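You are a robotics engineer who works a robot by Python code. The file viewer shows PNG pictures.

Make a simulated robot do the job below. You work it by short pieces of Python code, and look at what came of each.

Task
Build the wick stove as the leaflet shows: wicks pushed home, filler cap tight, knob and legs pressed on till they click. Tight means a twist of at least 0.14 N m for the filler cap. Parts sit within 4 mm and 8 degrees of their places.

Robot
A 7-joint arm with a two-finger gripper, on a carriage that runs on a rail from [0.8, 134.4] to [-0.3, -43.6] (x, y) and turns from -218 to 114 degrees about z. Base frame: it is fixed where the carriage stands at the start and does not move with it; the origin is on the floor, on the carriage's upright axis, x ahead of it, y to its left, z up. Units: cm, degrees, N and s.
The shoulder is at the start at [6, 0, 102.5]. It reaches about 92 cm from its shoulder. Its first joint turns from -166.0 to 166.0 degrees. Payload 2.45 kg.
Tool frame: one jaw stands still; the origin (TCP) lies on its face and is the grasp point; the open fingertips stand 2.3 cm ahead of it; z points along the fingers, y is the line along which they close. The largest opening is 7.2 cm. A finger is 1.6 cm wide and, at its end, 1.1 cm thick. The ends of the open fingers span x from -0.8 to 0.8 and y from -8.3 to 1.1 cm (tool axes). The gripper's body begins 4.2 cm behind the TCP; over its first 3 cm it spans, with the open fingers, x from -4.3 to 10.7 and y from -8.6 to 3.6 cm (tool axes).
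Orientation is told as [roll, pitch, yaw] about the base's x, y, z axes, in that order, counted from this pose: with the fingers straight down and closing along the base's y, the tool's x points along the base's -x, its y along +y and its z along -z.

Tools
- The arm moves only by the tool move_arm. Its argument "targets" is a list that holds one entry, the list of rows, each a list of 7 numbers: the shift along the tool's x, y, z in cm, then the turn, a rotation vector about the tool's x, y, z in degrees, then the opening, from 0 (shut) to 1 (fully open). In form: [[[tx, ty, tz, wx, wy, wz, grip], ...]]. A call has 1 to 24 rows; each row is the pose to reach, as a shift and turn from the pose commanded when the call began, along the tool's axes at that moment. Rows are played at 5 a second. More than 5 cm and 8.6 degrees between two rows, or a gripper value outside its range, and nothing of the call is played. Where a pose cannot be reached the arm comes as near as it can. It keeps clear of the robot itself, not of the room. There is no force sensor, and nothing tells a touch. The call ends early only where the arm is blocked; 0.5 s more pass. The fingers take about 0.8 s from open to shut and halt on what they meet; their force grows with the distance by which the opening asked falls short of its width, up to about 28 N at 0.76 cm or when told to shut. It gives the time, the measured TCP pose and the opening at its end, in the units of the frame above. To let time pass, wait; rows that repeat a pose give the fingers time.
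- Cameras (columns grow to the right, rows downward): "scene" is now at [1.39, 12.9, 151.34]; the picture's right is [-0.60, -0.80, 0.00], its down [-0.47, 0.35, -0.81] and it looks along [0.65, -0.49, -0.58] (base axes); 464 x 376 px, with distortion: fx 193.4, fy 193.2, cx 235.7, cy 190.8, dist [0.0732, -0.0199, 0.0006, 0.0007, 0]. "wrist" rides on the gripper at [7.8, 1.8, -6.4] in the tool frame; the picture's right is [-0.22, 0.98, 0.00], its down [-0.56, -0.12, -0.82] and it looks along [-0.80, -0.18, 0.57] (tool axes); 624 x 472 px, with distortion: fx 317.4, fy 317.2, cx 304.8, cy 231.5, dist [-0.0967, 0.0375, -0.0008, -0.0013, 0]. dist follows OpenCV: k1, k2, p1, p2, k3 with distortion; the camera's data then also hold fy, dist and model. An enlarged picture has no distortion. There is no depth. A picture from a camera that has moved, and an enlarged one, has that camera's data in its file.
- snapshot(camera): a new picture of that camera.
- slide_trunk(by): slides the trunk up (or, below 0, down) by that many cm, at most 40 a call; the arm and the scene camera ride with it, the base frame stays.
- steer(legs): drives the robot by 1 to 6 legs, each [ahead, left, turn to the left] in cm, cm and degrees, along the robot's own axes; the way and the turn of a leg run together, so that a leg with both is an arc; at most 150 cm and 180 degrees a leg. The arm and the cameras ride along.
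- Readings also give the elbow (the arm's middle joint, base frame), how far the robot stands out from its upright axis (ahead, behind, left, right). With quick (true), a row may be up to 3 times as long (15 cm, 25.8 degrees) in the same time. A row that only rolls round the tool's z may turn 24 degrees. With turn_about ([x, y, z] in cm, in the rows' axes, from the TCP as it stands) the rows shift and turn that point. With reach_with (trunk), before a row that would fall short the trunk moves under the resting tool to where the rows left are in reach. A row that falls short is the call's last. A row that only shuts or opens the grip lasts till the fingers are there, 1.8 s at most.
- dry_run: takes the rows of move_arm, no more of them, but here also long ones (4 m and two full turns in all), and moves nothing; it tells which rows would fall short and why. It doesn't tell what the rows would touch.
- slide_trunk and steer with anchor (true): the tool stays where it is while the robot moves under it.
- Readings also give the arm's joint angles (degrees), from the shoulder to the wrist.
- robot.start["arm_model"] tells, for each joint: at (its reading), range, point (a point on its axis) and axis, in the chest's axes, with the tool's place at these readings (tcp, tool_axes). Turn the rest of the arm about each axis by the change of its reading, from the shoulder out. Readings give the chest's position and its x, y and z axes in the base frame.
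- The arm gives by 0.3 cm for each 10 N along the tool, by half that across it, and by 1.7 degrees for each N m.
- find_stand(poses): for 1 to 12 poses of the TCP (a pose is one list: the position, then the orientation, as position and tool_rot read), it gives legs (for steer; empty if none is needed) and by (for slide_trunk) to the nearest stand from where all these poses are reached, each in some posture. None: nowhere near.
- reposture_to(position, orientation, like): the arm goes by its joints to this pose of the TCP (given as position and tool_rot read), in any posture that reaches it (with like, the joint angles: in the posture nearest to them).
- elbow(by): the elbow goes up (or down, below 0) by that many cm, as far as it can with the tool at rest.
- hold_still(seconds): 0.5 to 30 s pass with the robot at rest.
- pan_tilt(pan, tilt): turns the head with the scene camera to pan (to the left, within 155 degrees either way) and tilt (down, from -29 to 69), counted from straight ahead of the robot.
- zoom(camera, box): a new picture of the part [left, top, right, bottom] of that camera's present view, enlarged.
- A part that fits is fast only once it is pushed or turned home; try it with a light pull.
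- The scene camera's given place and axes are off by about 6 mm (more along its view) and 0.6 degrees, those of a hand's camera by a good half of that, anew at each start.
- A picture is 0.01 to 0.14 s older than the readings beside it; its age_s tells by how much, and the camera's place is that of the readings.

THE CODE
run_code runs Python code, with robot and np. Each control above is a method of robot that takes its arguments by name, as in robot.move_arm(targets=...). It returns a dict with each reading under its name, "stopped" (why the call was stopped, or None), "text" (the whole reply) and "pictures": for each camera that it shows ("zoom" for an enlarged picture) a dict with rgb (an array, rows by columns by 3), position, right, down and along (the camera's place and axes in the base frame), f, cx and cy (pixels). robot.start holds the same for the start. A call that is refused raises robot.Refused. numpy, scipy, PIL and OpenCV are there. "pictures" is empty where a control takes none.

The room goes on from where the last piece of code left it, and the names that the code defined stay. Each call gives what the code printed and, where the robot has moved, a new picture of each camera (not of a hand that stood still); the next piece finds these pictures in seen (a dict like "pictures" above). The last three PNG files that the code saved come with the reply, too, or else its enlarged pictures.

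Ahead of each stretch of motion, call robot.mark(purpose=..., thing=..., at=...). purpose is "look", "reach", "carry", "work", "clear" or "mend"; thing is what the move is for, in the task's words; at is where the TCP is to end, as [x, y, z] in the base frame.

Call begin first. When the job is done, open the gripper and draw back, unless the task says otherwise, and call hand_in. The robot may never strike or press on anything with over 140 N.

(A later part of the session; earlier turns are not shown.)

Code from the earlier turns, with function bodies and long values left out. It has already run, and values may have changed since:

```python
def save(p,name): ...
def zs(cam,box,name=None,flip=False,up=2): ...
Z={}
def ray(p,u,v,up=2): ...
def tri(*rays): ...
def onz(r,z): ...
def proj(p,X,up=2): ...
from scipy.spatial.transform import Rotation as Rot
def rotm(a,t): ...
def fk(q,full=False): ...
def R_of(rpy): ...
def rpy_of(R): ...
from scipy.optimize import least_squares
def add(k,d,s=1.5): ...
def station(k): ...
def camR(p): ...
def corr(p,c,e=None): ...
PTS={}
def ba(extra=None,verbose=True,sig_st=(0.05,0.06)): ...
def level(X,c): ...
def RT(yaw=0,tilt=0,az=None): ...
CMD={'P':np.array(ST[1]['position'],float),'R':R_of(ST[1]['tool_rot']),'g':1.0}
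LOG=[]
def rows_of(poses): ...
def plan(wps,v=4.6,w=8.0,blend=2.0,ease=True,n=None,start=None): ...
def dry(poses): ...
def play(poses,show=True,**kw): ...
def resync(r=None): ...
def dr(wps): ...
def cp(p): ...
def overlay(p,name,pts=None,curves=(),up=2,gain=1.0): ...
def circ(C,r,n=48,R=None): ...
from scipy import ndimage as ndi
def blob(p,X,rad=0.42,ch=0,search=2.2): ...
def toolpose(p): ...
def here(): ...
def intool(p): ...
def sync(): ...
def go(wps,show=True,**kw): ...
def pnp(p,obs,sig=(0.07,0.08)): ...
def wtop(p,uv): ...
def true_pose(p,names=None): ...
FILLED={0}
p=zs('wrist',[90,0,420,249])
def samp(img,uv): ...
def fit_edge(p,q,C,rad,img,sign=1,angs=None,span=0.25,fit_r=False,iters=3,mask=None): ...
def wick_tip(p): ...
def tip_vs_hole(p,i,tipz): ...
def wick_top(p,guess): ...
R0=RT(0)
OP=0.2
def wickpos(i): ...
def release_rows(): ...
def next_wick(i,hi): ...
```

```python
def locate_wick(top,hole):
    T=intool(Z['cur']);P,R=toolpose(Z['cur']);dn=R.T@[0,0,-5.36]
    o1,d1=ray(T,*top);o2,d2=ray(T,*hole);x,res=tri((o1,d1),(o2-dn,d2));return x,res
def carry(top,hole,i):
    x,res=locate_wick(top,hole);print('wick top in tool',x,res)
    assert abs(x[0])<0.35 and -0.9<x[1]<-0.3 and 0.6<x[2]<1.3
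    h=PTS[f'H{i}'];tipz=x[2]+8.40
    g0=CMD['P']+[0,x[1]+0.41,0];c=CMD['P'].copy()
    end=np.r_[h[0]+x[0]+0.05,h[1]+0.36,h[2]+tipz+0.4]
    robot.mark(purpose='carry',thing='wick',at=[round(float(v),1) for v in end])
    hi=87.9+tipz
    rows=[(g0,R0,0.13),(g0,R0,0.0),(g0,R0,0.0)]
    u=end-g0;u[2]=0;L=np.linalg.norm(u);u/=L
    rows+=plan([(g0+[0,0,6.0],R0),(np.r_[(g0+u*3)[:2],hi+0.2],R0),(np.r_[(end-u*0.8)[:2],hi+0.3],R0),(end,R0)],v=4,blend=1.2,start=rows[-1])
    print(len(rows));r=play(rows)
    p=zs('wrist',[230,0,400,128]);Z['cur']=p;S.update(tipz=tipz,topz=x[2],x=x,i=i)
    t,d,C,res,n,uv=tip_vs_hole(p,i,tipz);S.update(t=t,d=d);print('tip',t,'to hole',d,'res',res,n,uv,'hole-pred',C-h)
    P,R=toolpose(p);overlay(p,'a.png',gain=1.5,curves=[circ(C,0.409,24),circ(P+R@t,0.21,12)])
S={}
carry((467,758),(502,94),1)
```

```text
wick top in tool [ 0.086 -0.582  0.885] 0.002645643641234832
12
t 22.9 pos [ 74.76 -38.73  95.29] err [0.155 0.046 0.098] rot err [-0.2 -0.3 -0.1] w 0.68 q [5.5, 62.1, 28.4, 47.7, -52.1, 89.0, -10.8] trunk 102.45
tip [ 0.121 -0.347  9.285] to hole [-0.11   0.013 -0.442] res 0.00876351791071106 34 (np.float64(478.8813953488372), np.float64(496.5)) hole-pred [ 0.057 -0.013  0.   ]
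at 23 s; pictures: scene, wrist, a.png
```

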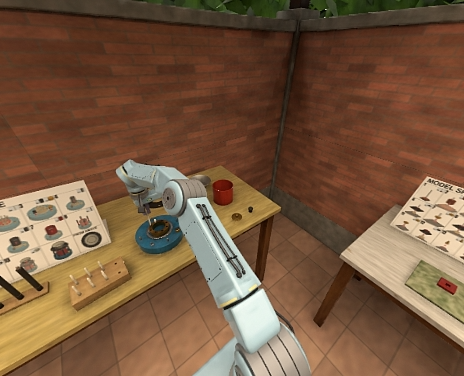

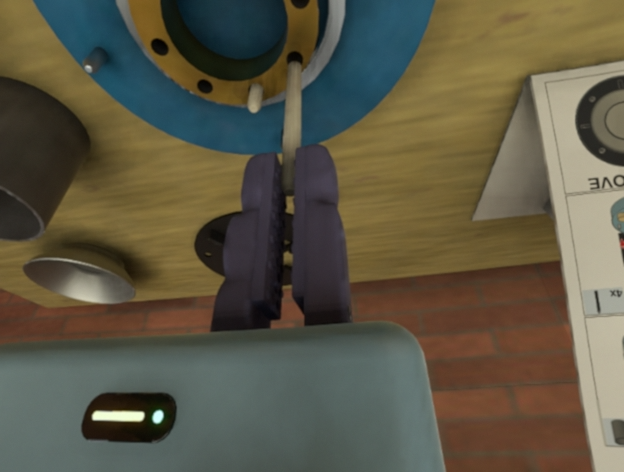

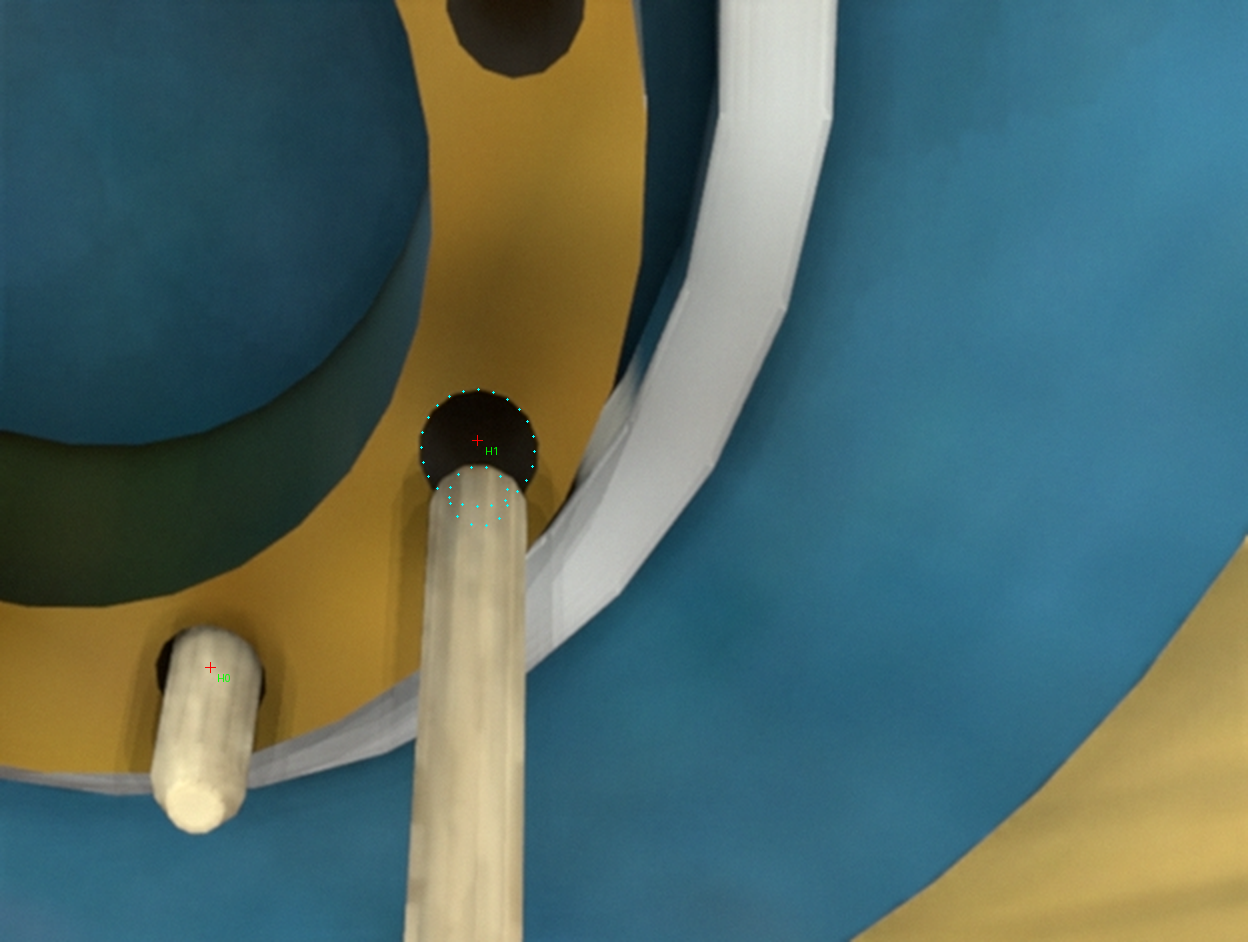

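```python
def insert():
    d=S['d'].copy();assert np.linalg.norm(d[:2])<0.4;dz=d[2];d[2]=0
    c=CMD['P']+d*0.9;zh=87.22+S['topz']
    end=np.array([c[0]+(S['x'][0]-S['t'][0])*0.8,c[1]+(0.41+S['t'][1])*0.8,zh-0.65])
    robot.mark(purpose='work',thing='wick',at=[round(float(v),1) for v in [end[0],end[1],zh]])
    zs_=[c[2]-0.1,c[2]+dz-0.1,c[2]+dz-0.7,c[2]+dz-1.7,c[2]+dz-3.1,c[2]+dz-4.6,zh+1.4,zh+0.5,zh-0.15,zh-0.65]
    rows=[(c+(end-c)*(c[2]-z)/(c[2]-end[2]),R0,0.0) for z in zs_]
    r=play(rows);FILLED.add(S['i'])
    p=zs('wrist',[200,60,400,211]);overlay(p,'b.png',gain=1.3)
    P,R=toolpose(p);print('home z wanted',round(zh,2),'is',P[2].round(2),r['position'][2])
    S['zh']=zh
    return abs((P[2]+r['position'][2])/2-zh)<0.17 and not r['stopped']
def release_rows():
    c=CMD['P'].copy();c[2]=S['zh']-0.05;R=CMD['R']
    return [(c,R,0.0),(c+[0,0.03,0],R,0.14),(c+[0,0.15,0.05],R,0.19)]
if insert(): next_wick(1,0)
```

```text
t 25.1 pos [ 74.49 -38.6   88.27] err [0.012 0.115 0.815] rot err [-0.1 -0.5 -0.1] w 0.68 q [6.8, 66.6, 30.2, 52.0, -52.8, 79.6, -4.4] trunk 102.5
home z wanted 88.11 is 88.17 88.27
t 28.4 pos [ 61.08 -17.9   88.31] err [ 0.102  0.114 -0.026] rot err [ 0.1 -0.  -0.2] w 1.41 q [-6.8, 55.5, 33.2, 80.1, -50.9, 63.6, 30.7] trunk 102.54
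tool [ 60.981 -18.1    88.261] wick in tool [ 0.003 -0.466  0.894]
at 28 s; pictures: scene, wrist, b.png, a.png
```

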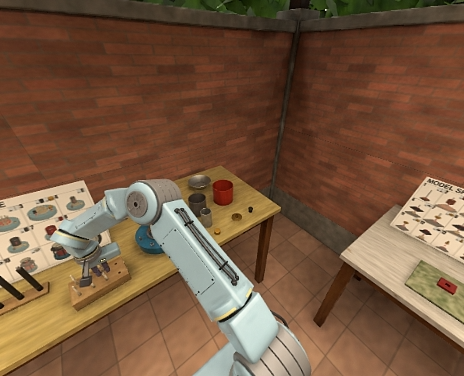

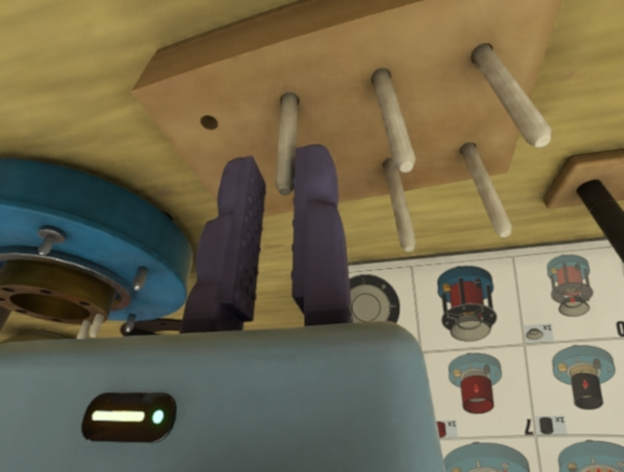

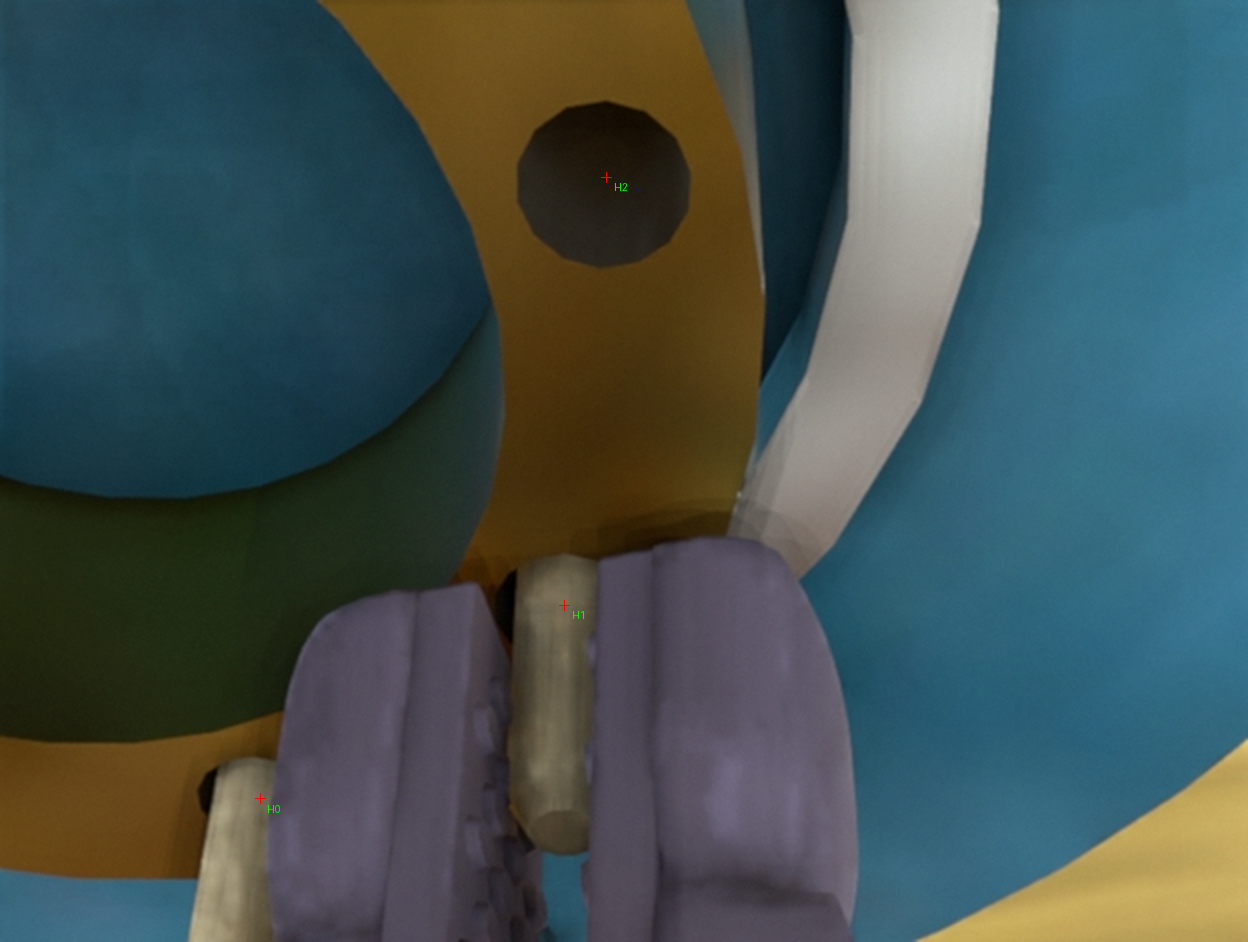

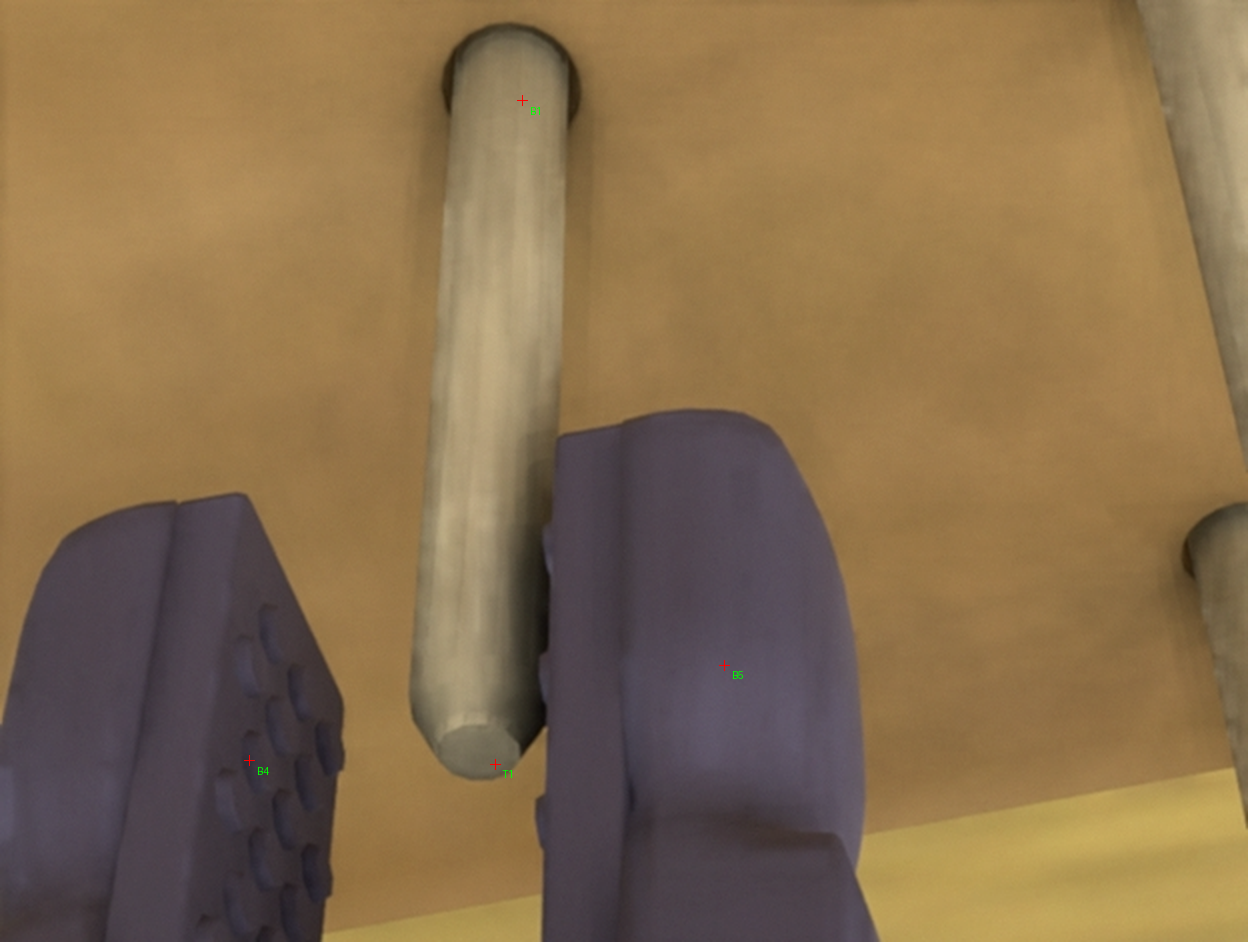

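```python
def cycle(top,hole,i,nxt):
    carry(top,hole,i)
    import shutil;shutil.copy('a.png','c.png')
    if np.linalg.norm(S['d'][:2])<0.3 and abs(S['t'][0]-S['x'][0])<0.3 and abs(S['t'][1]+0.36)<0.12 and -0.8<S['d'][2]<-0.15:
        if insert() and nxt is not None: next_wick(nxt,0)
cycle((479,752),(511,89),7,5)
```

```text
wick top in tool [ 0.076 -0.524  0.919] 0.007000370033533891
15
t 32.2 pos [ 75.02 -43.91  95.35] err [ 0.123 -0.071  0.122] rot err [ 0.1 -0.  -0.2] w 0.69 q [9.6, 62.6, 28.4, 46.5, -52.4, 90.0, -15.7] trunk 102.55
tip [ 0.159 -0.401  9.319] to hole [-0.091  0.137 -0.304] res 0.009516220074449439 38 (np.float64(470.41818181818184), np.float64(490.5)) hole-pred [-0.008  0.035  0.   ]
t 34.3 pos [ 74.85 -43.8   88.28] err [ 0.102 -0.091  0.791] rot err [ 0.1 -0.1 -0.2] w 0.69 q [11.0, 67.0, 30.5, 51.1, -53.1, 80.5, -9.2] trunk 102.63
home z wanted 88.14 is 88.26 88.28
t 37.8 pos [ 66.   -17.67  88.34] err [0.022 0.051 0.002] rot err [ 0.   0.1 -0.3] w 1.38 q [-8.7, 61.4, 32.3, 65.6, -52.4, 72.5, 21.8] trunk 102.56
tool [ 66.027 -17.631  88.183] wick in tool [ 0.046 -0.638  0.817]
at 38 s; pictures: scene, wrist, c.png, b.png, a.png
```

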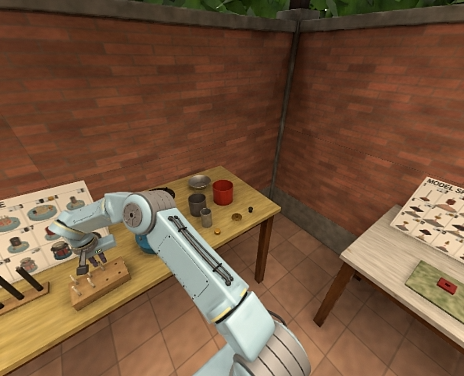

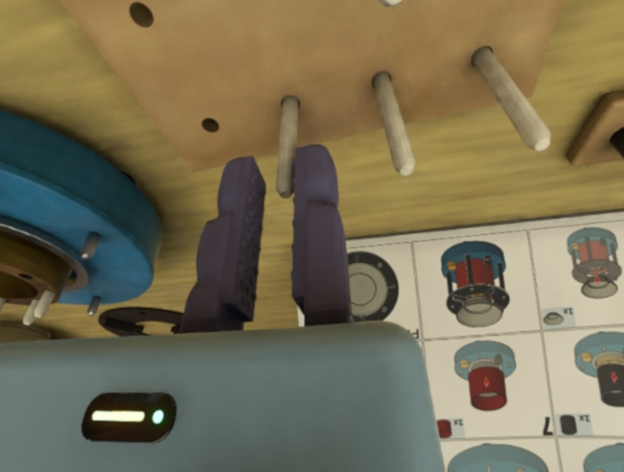

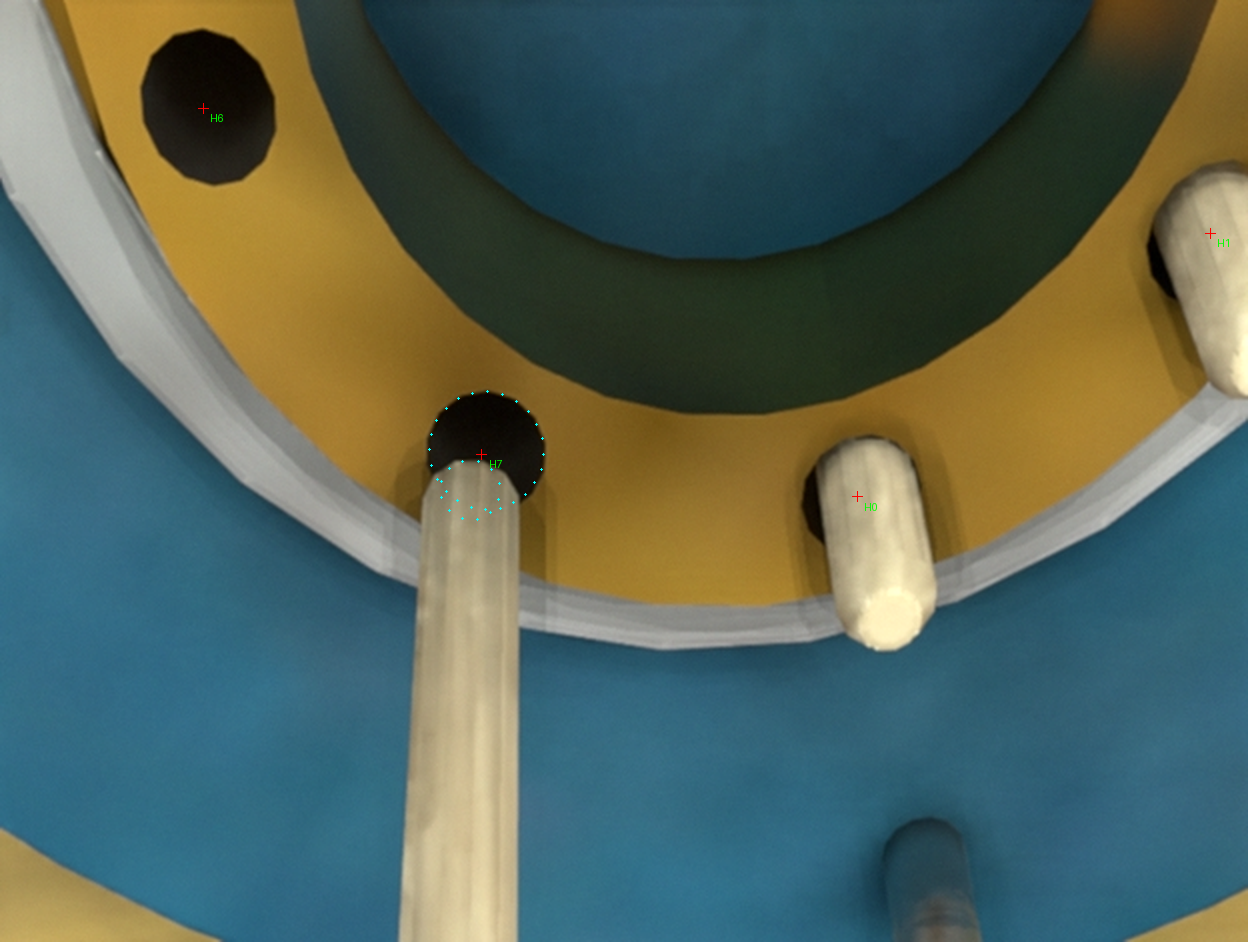

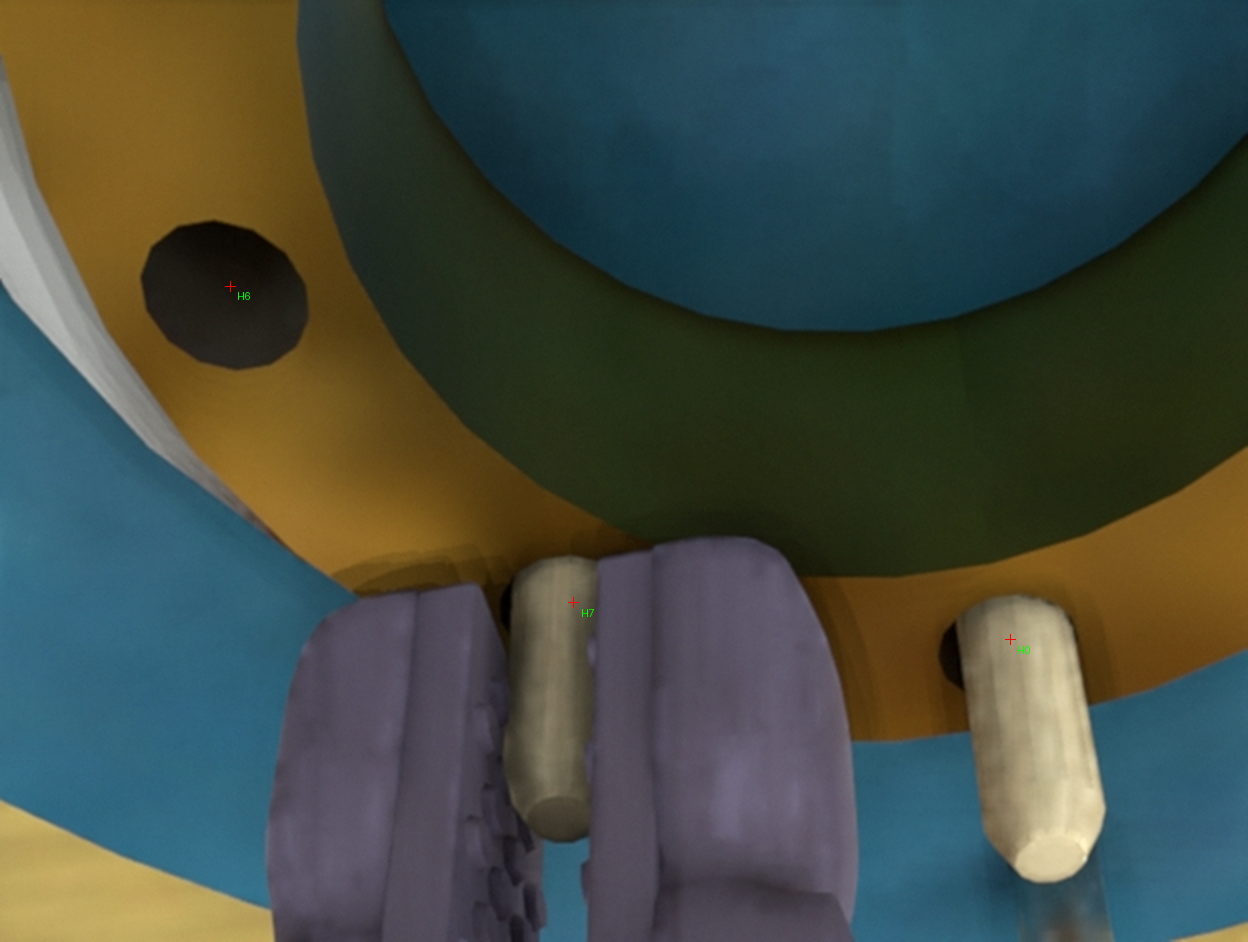

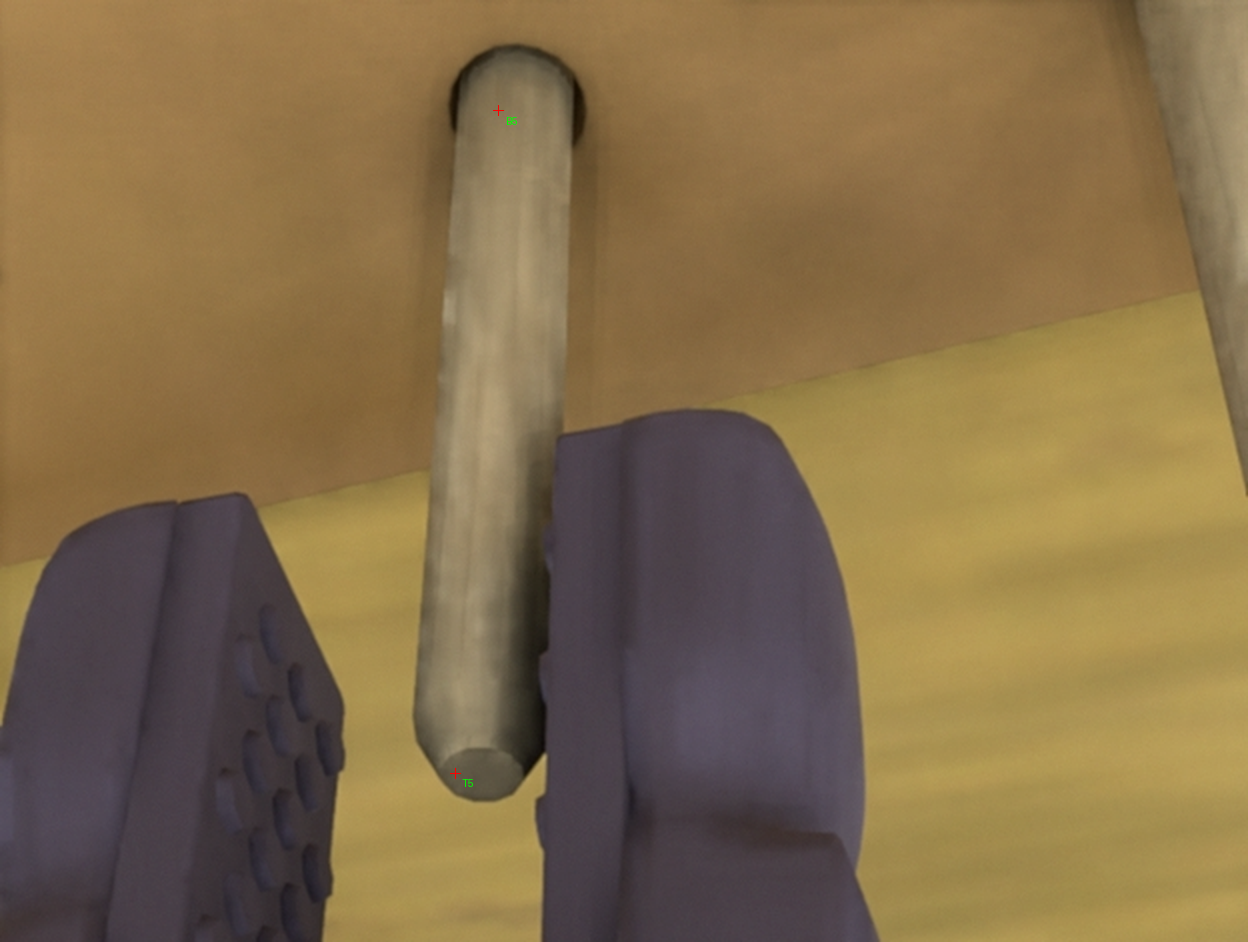

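```python
cycle((483,774),(517,110),6,2)
```

```text
wick top in tool [-0.032 -0.538  0.879] 0.002241672180647837
15
t 41.8 pos [ 72.36 -44.99  95.26] err [0.036 0.05  0.08 ] rot err [ 0.   0.1 -0.2] w 0.68 q [13.5, 57.8, 30.1, 58.2, -50.8, 83.1, -10.8] trunk 102.46
tip [ 0.024 -0.351  9.279] to hole [ 0.022 -0.011 -0.459] res 0.005082108756075787 30 (np.float64(481.70059435364044), np.float64(510.5)) hole-pred [ 0.05  -0.057  0.   ]
t 43.9 pos [ 72.32 -45.11  88.17] err [ 0.021 -0.107  0.721] rot err [-0.1  0.  -0.2] w 0.68 q [14.4, 63.2, 31.4, 61.1, -52.3, 74.6, -4.9] trunk 102.52
home z wanted 88.1 is 88.08 88.17
t 47.8 pos [ 60.74 -13.85  88.15] err [-0.005  0.165 -0.187] rot err [-0.1 -0.   0.2] w 1.39 q [-11.5, 57.6, 32.7, 75.4, -51.4, 66.3, 31.6] trunk 102.51
tool [ 60.712 -13.946  88.011] wick in tool [-0.032 -0.617  0.645]
at 48 s; pictures: scene, wrist, c.png, b.png, a.png
```

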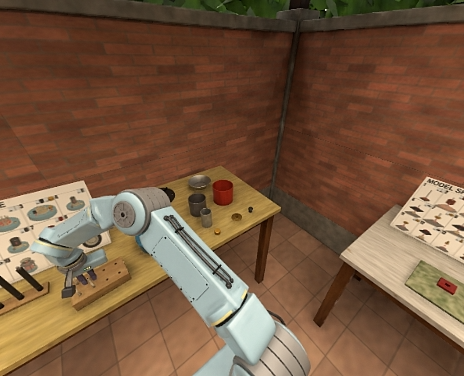

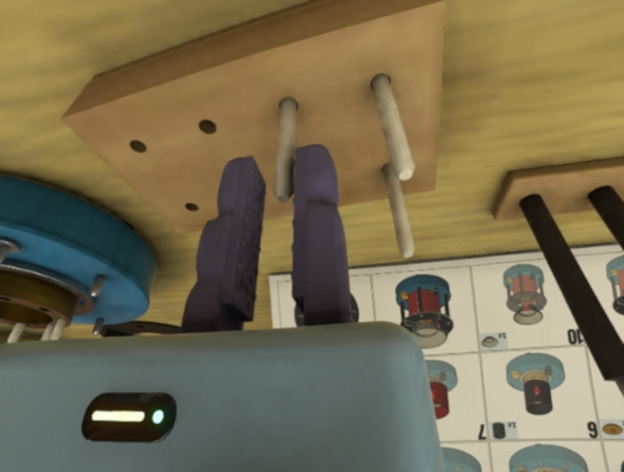

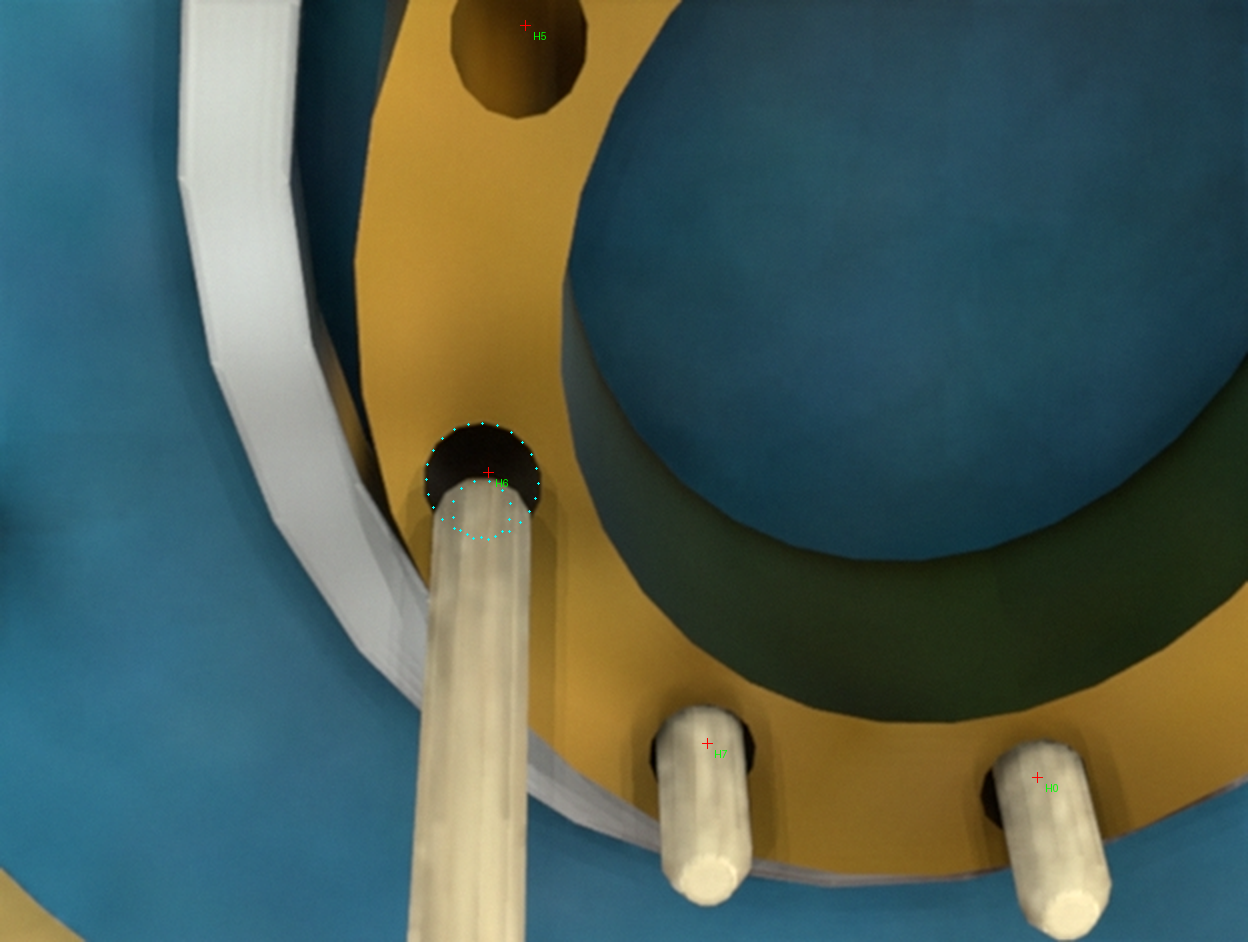

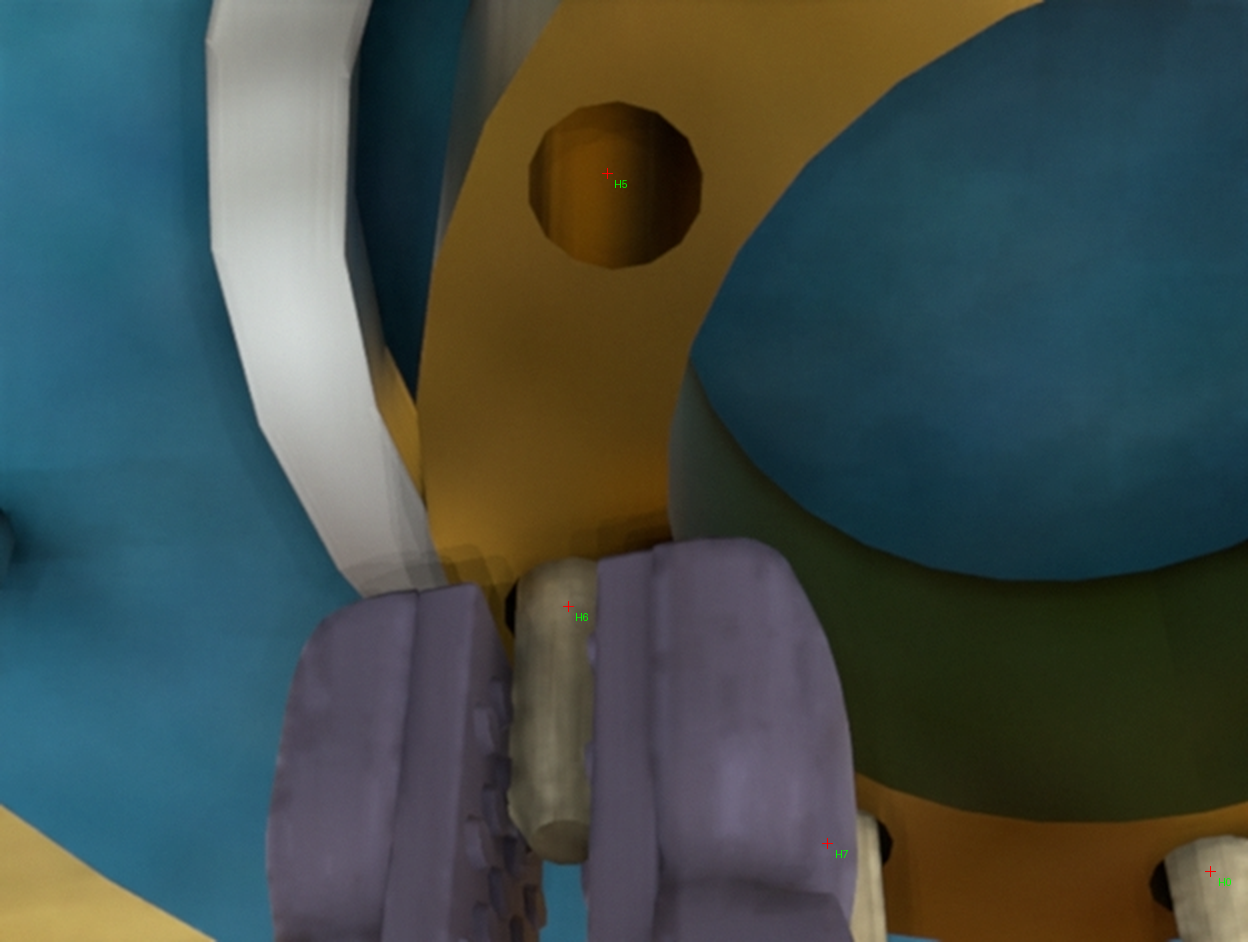

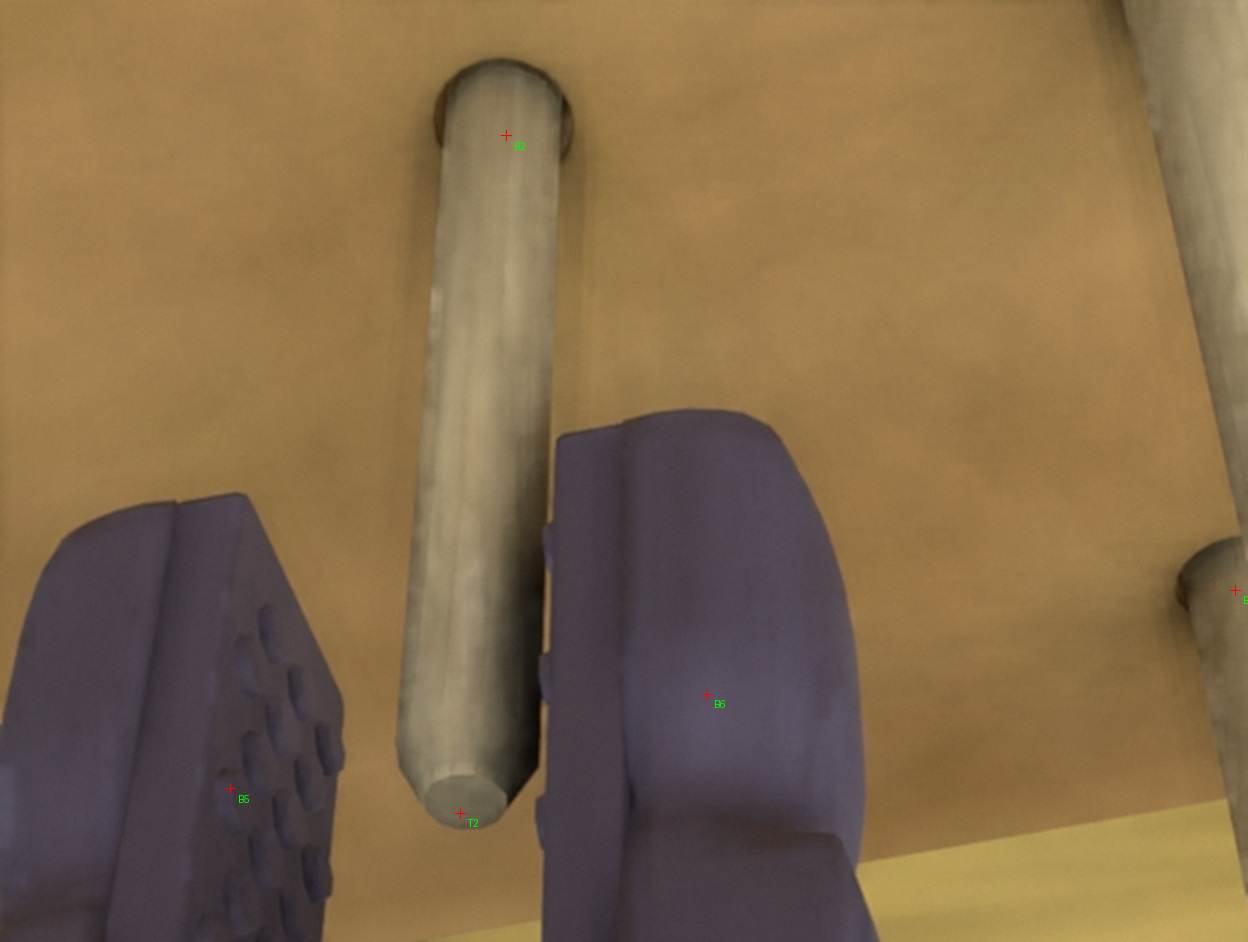

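```python
cycle((466,801),(504,123),2,6)
```

```text
wick top in tool [ 0.02  -0.599  0.679] 0.0013622018550033246
14
t 51.2 pos [ 71.96 -37.87  94.89] err [ 0.02  -0.004 -0.097] rot err [-0.1 -0.   0.2] w 0.67 q [7.7, 57.8, 30.6, 59.2, -51.0, 82.2, -4.3] trunk 102.62
tip [ 0.121 -0.381  9.079] to hole [ 0.054  0.089 -0.352] res 0.009077454192911838 35 (np.float64(473.7694610778443), np.float64(512.5)) hole-pred [0.035 0.054 0.   ]
t 53.5 pos [ 72.01 -37.71  88.08] err [0.101 0.053 0.831] rot err [-0.1  0.1  0.2] w 0.72 q [8.2, 63.1, 31.1, 61.7, -52.0, 74.3, 1.0] trunk 102.62
home z wanted 87.9 is 88.06 88.08
at 54 s; pictures: scene, wrist, a.png, c.png, b.png
```

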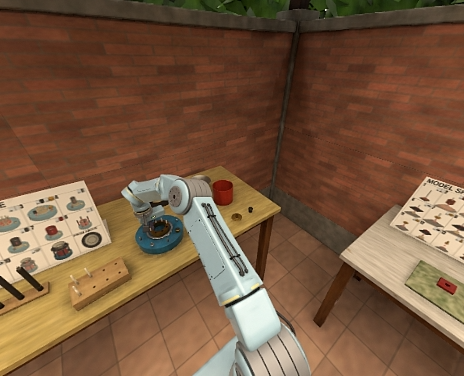

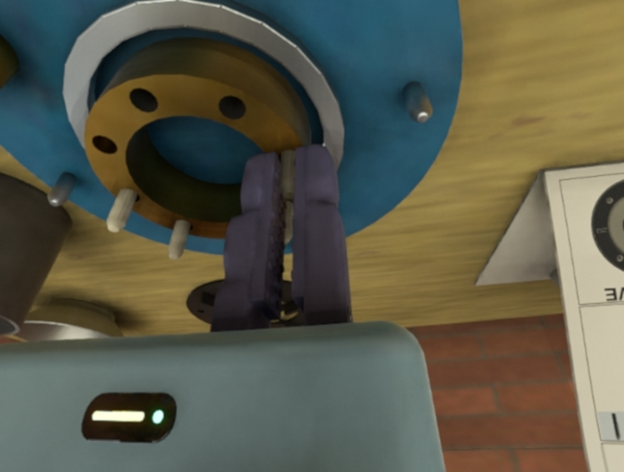

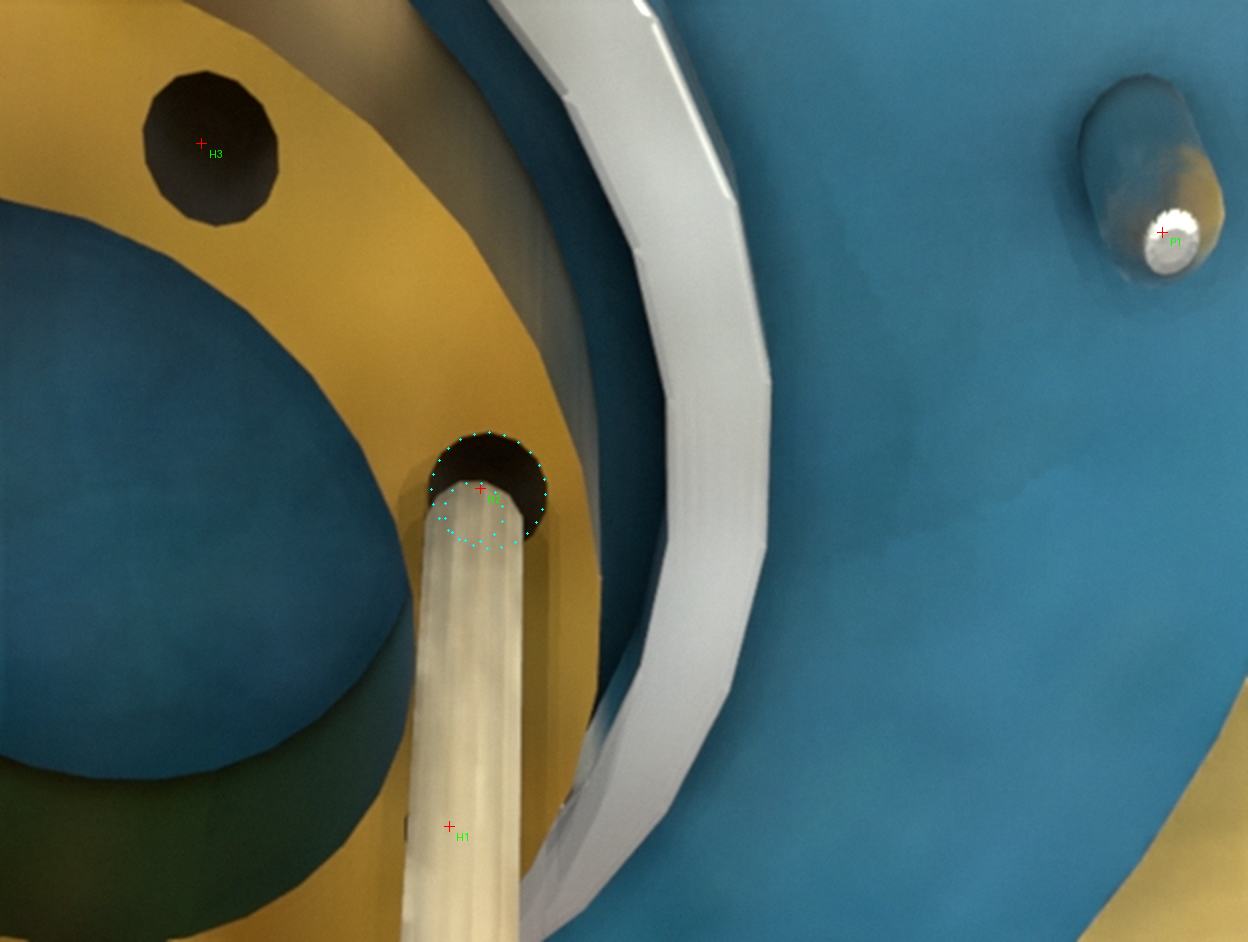

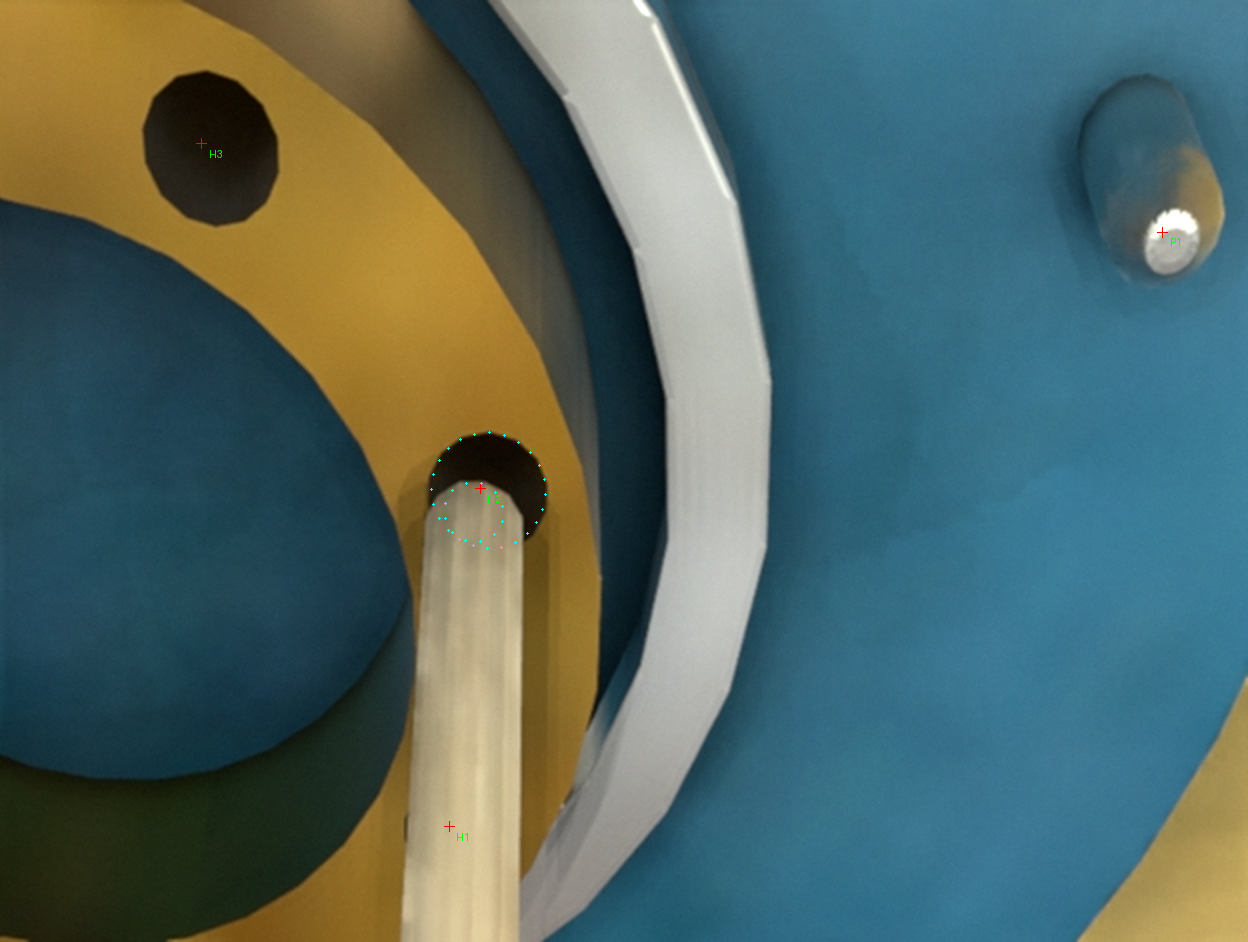

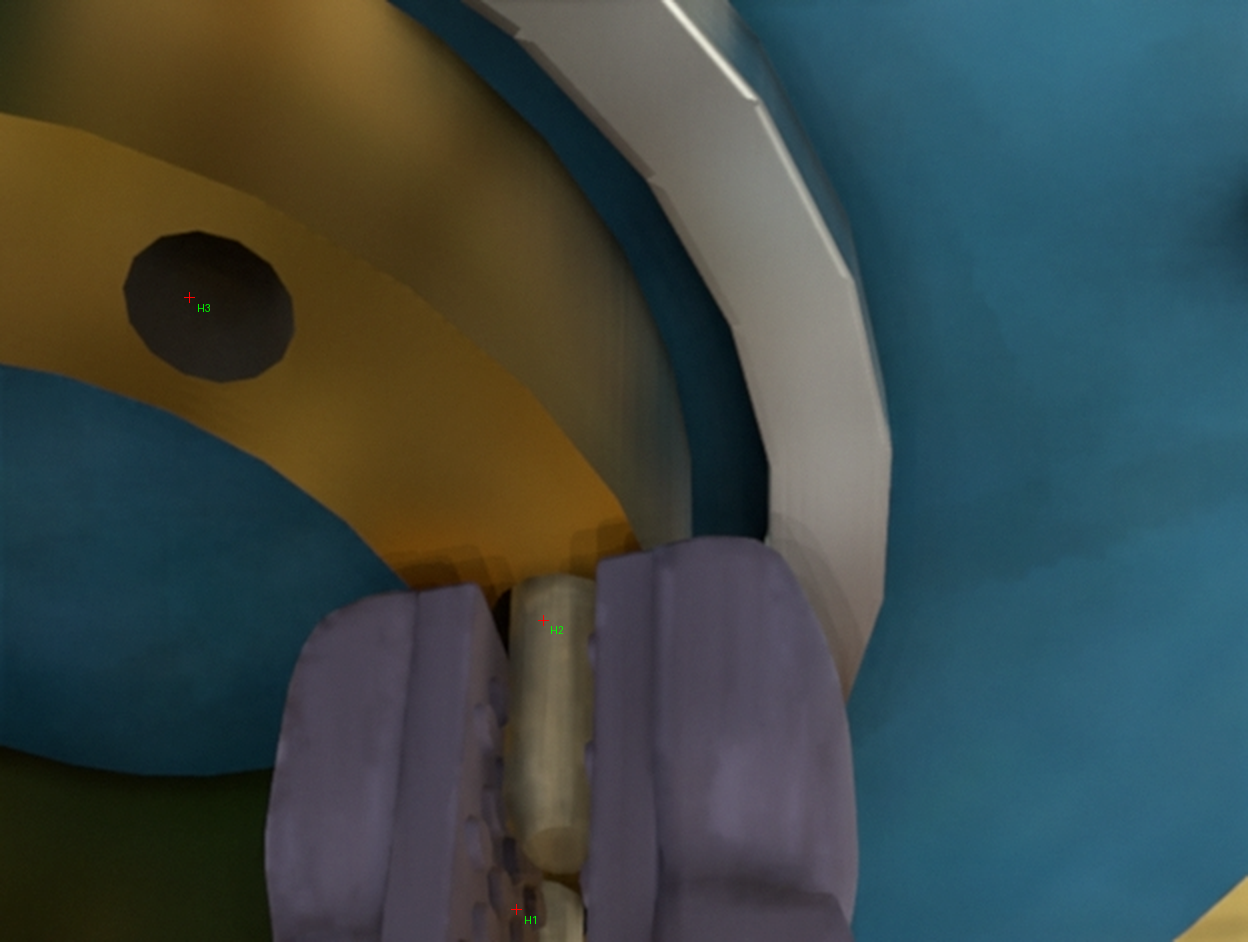

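```python
S['zh']=88.0
next_wick(6,0)
```

```text
t 56.7 pos [ 65.83 -13.81  88.28] err [ 0.098 -0.083 -0.058] rot err [-0.2 -0.4  0.2] w 1.41 q [-13.2, 63.2, 31.7, 60.5, -52.9, 75.1, 22.1] trunk 102.37
tool [ 65.668 -13.78   88.324] wick in tool [-0.056 -0.496  0.957]
at 57 s; pictures: scene, wrist, a.png
```

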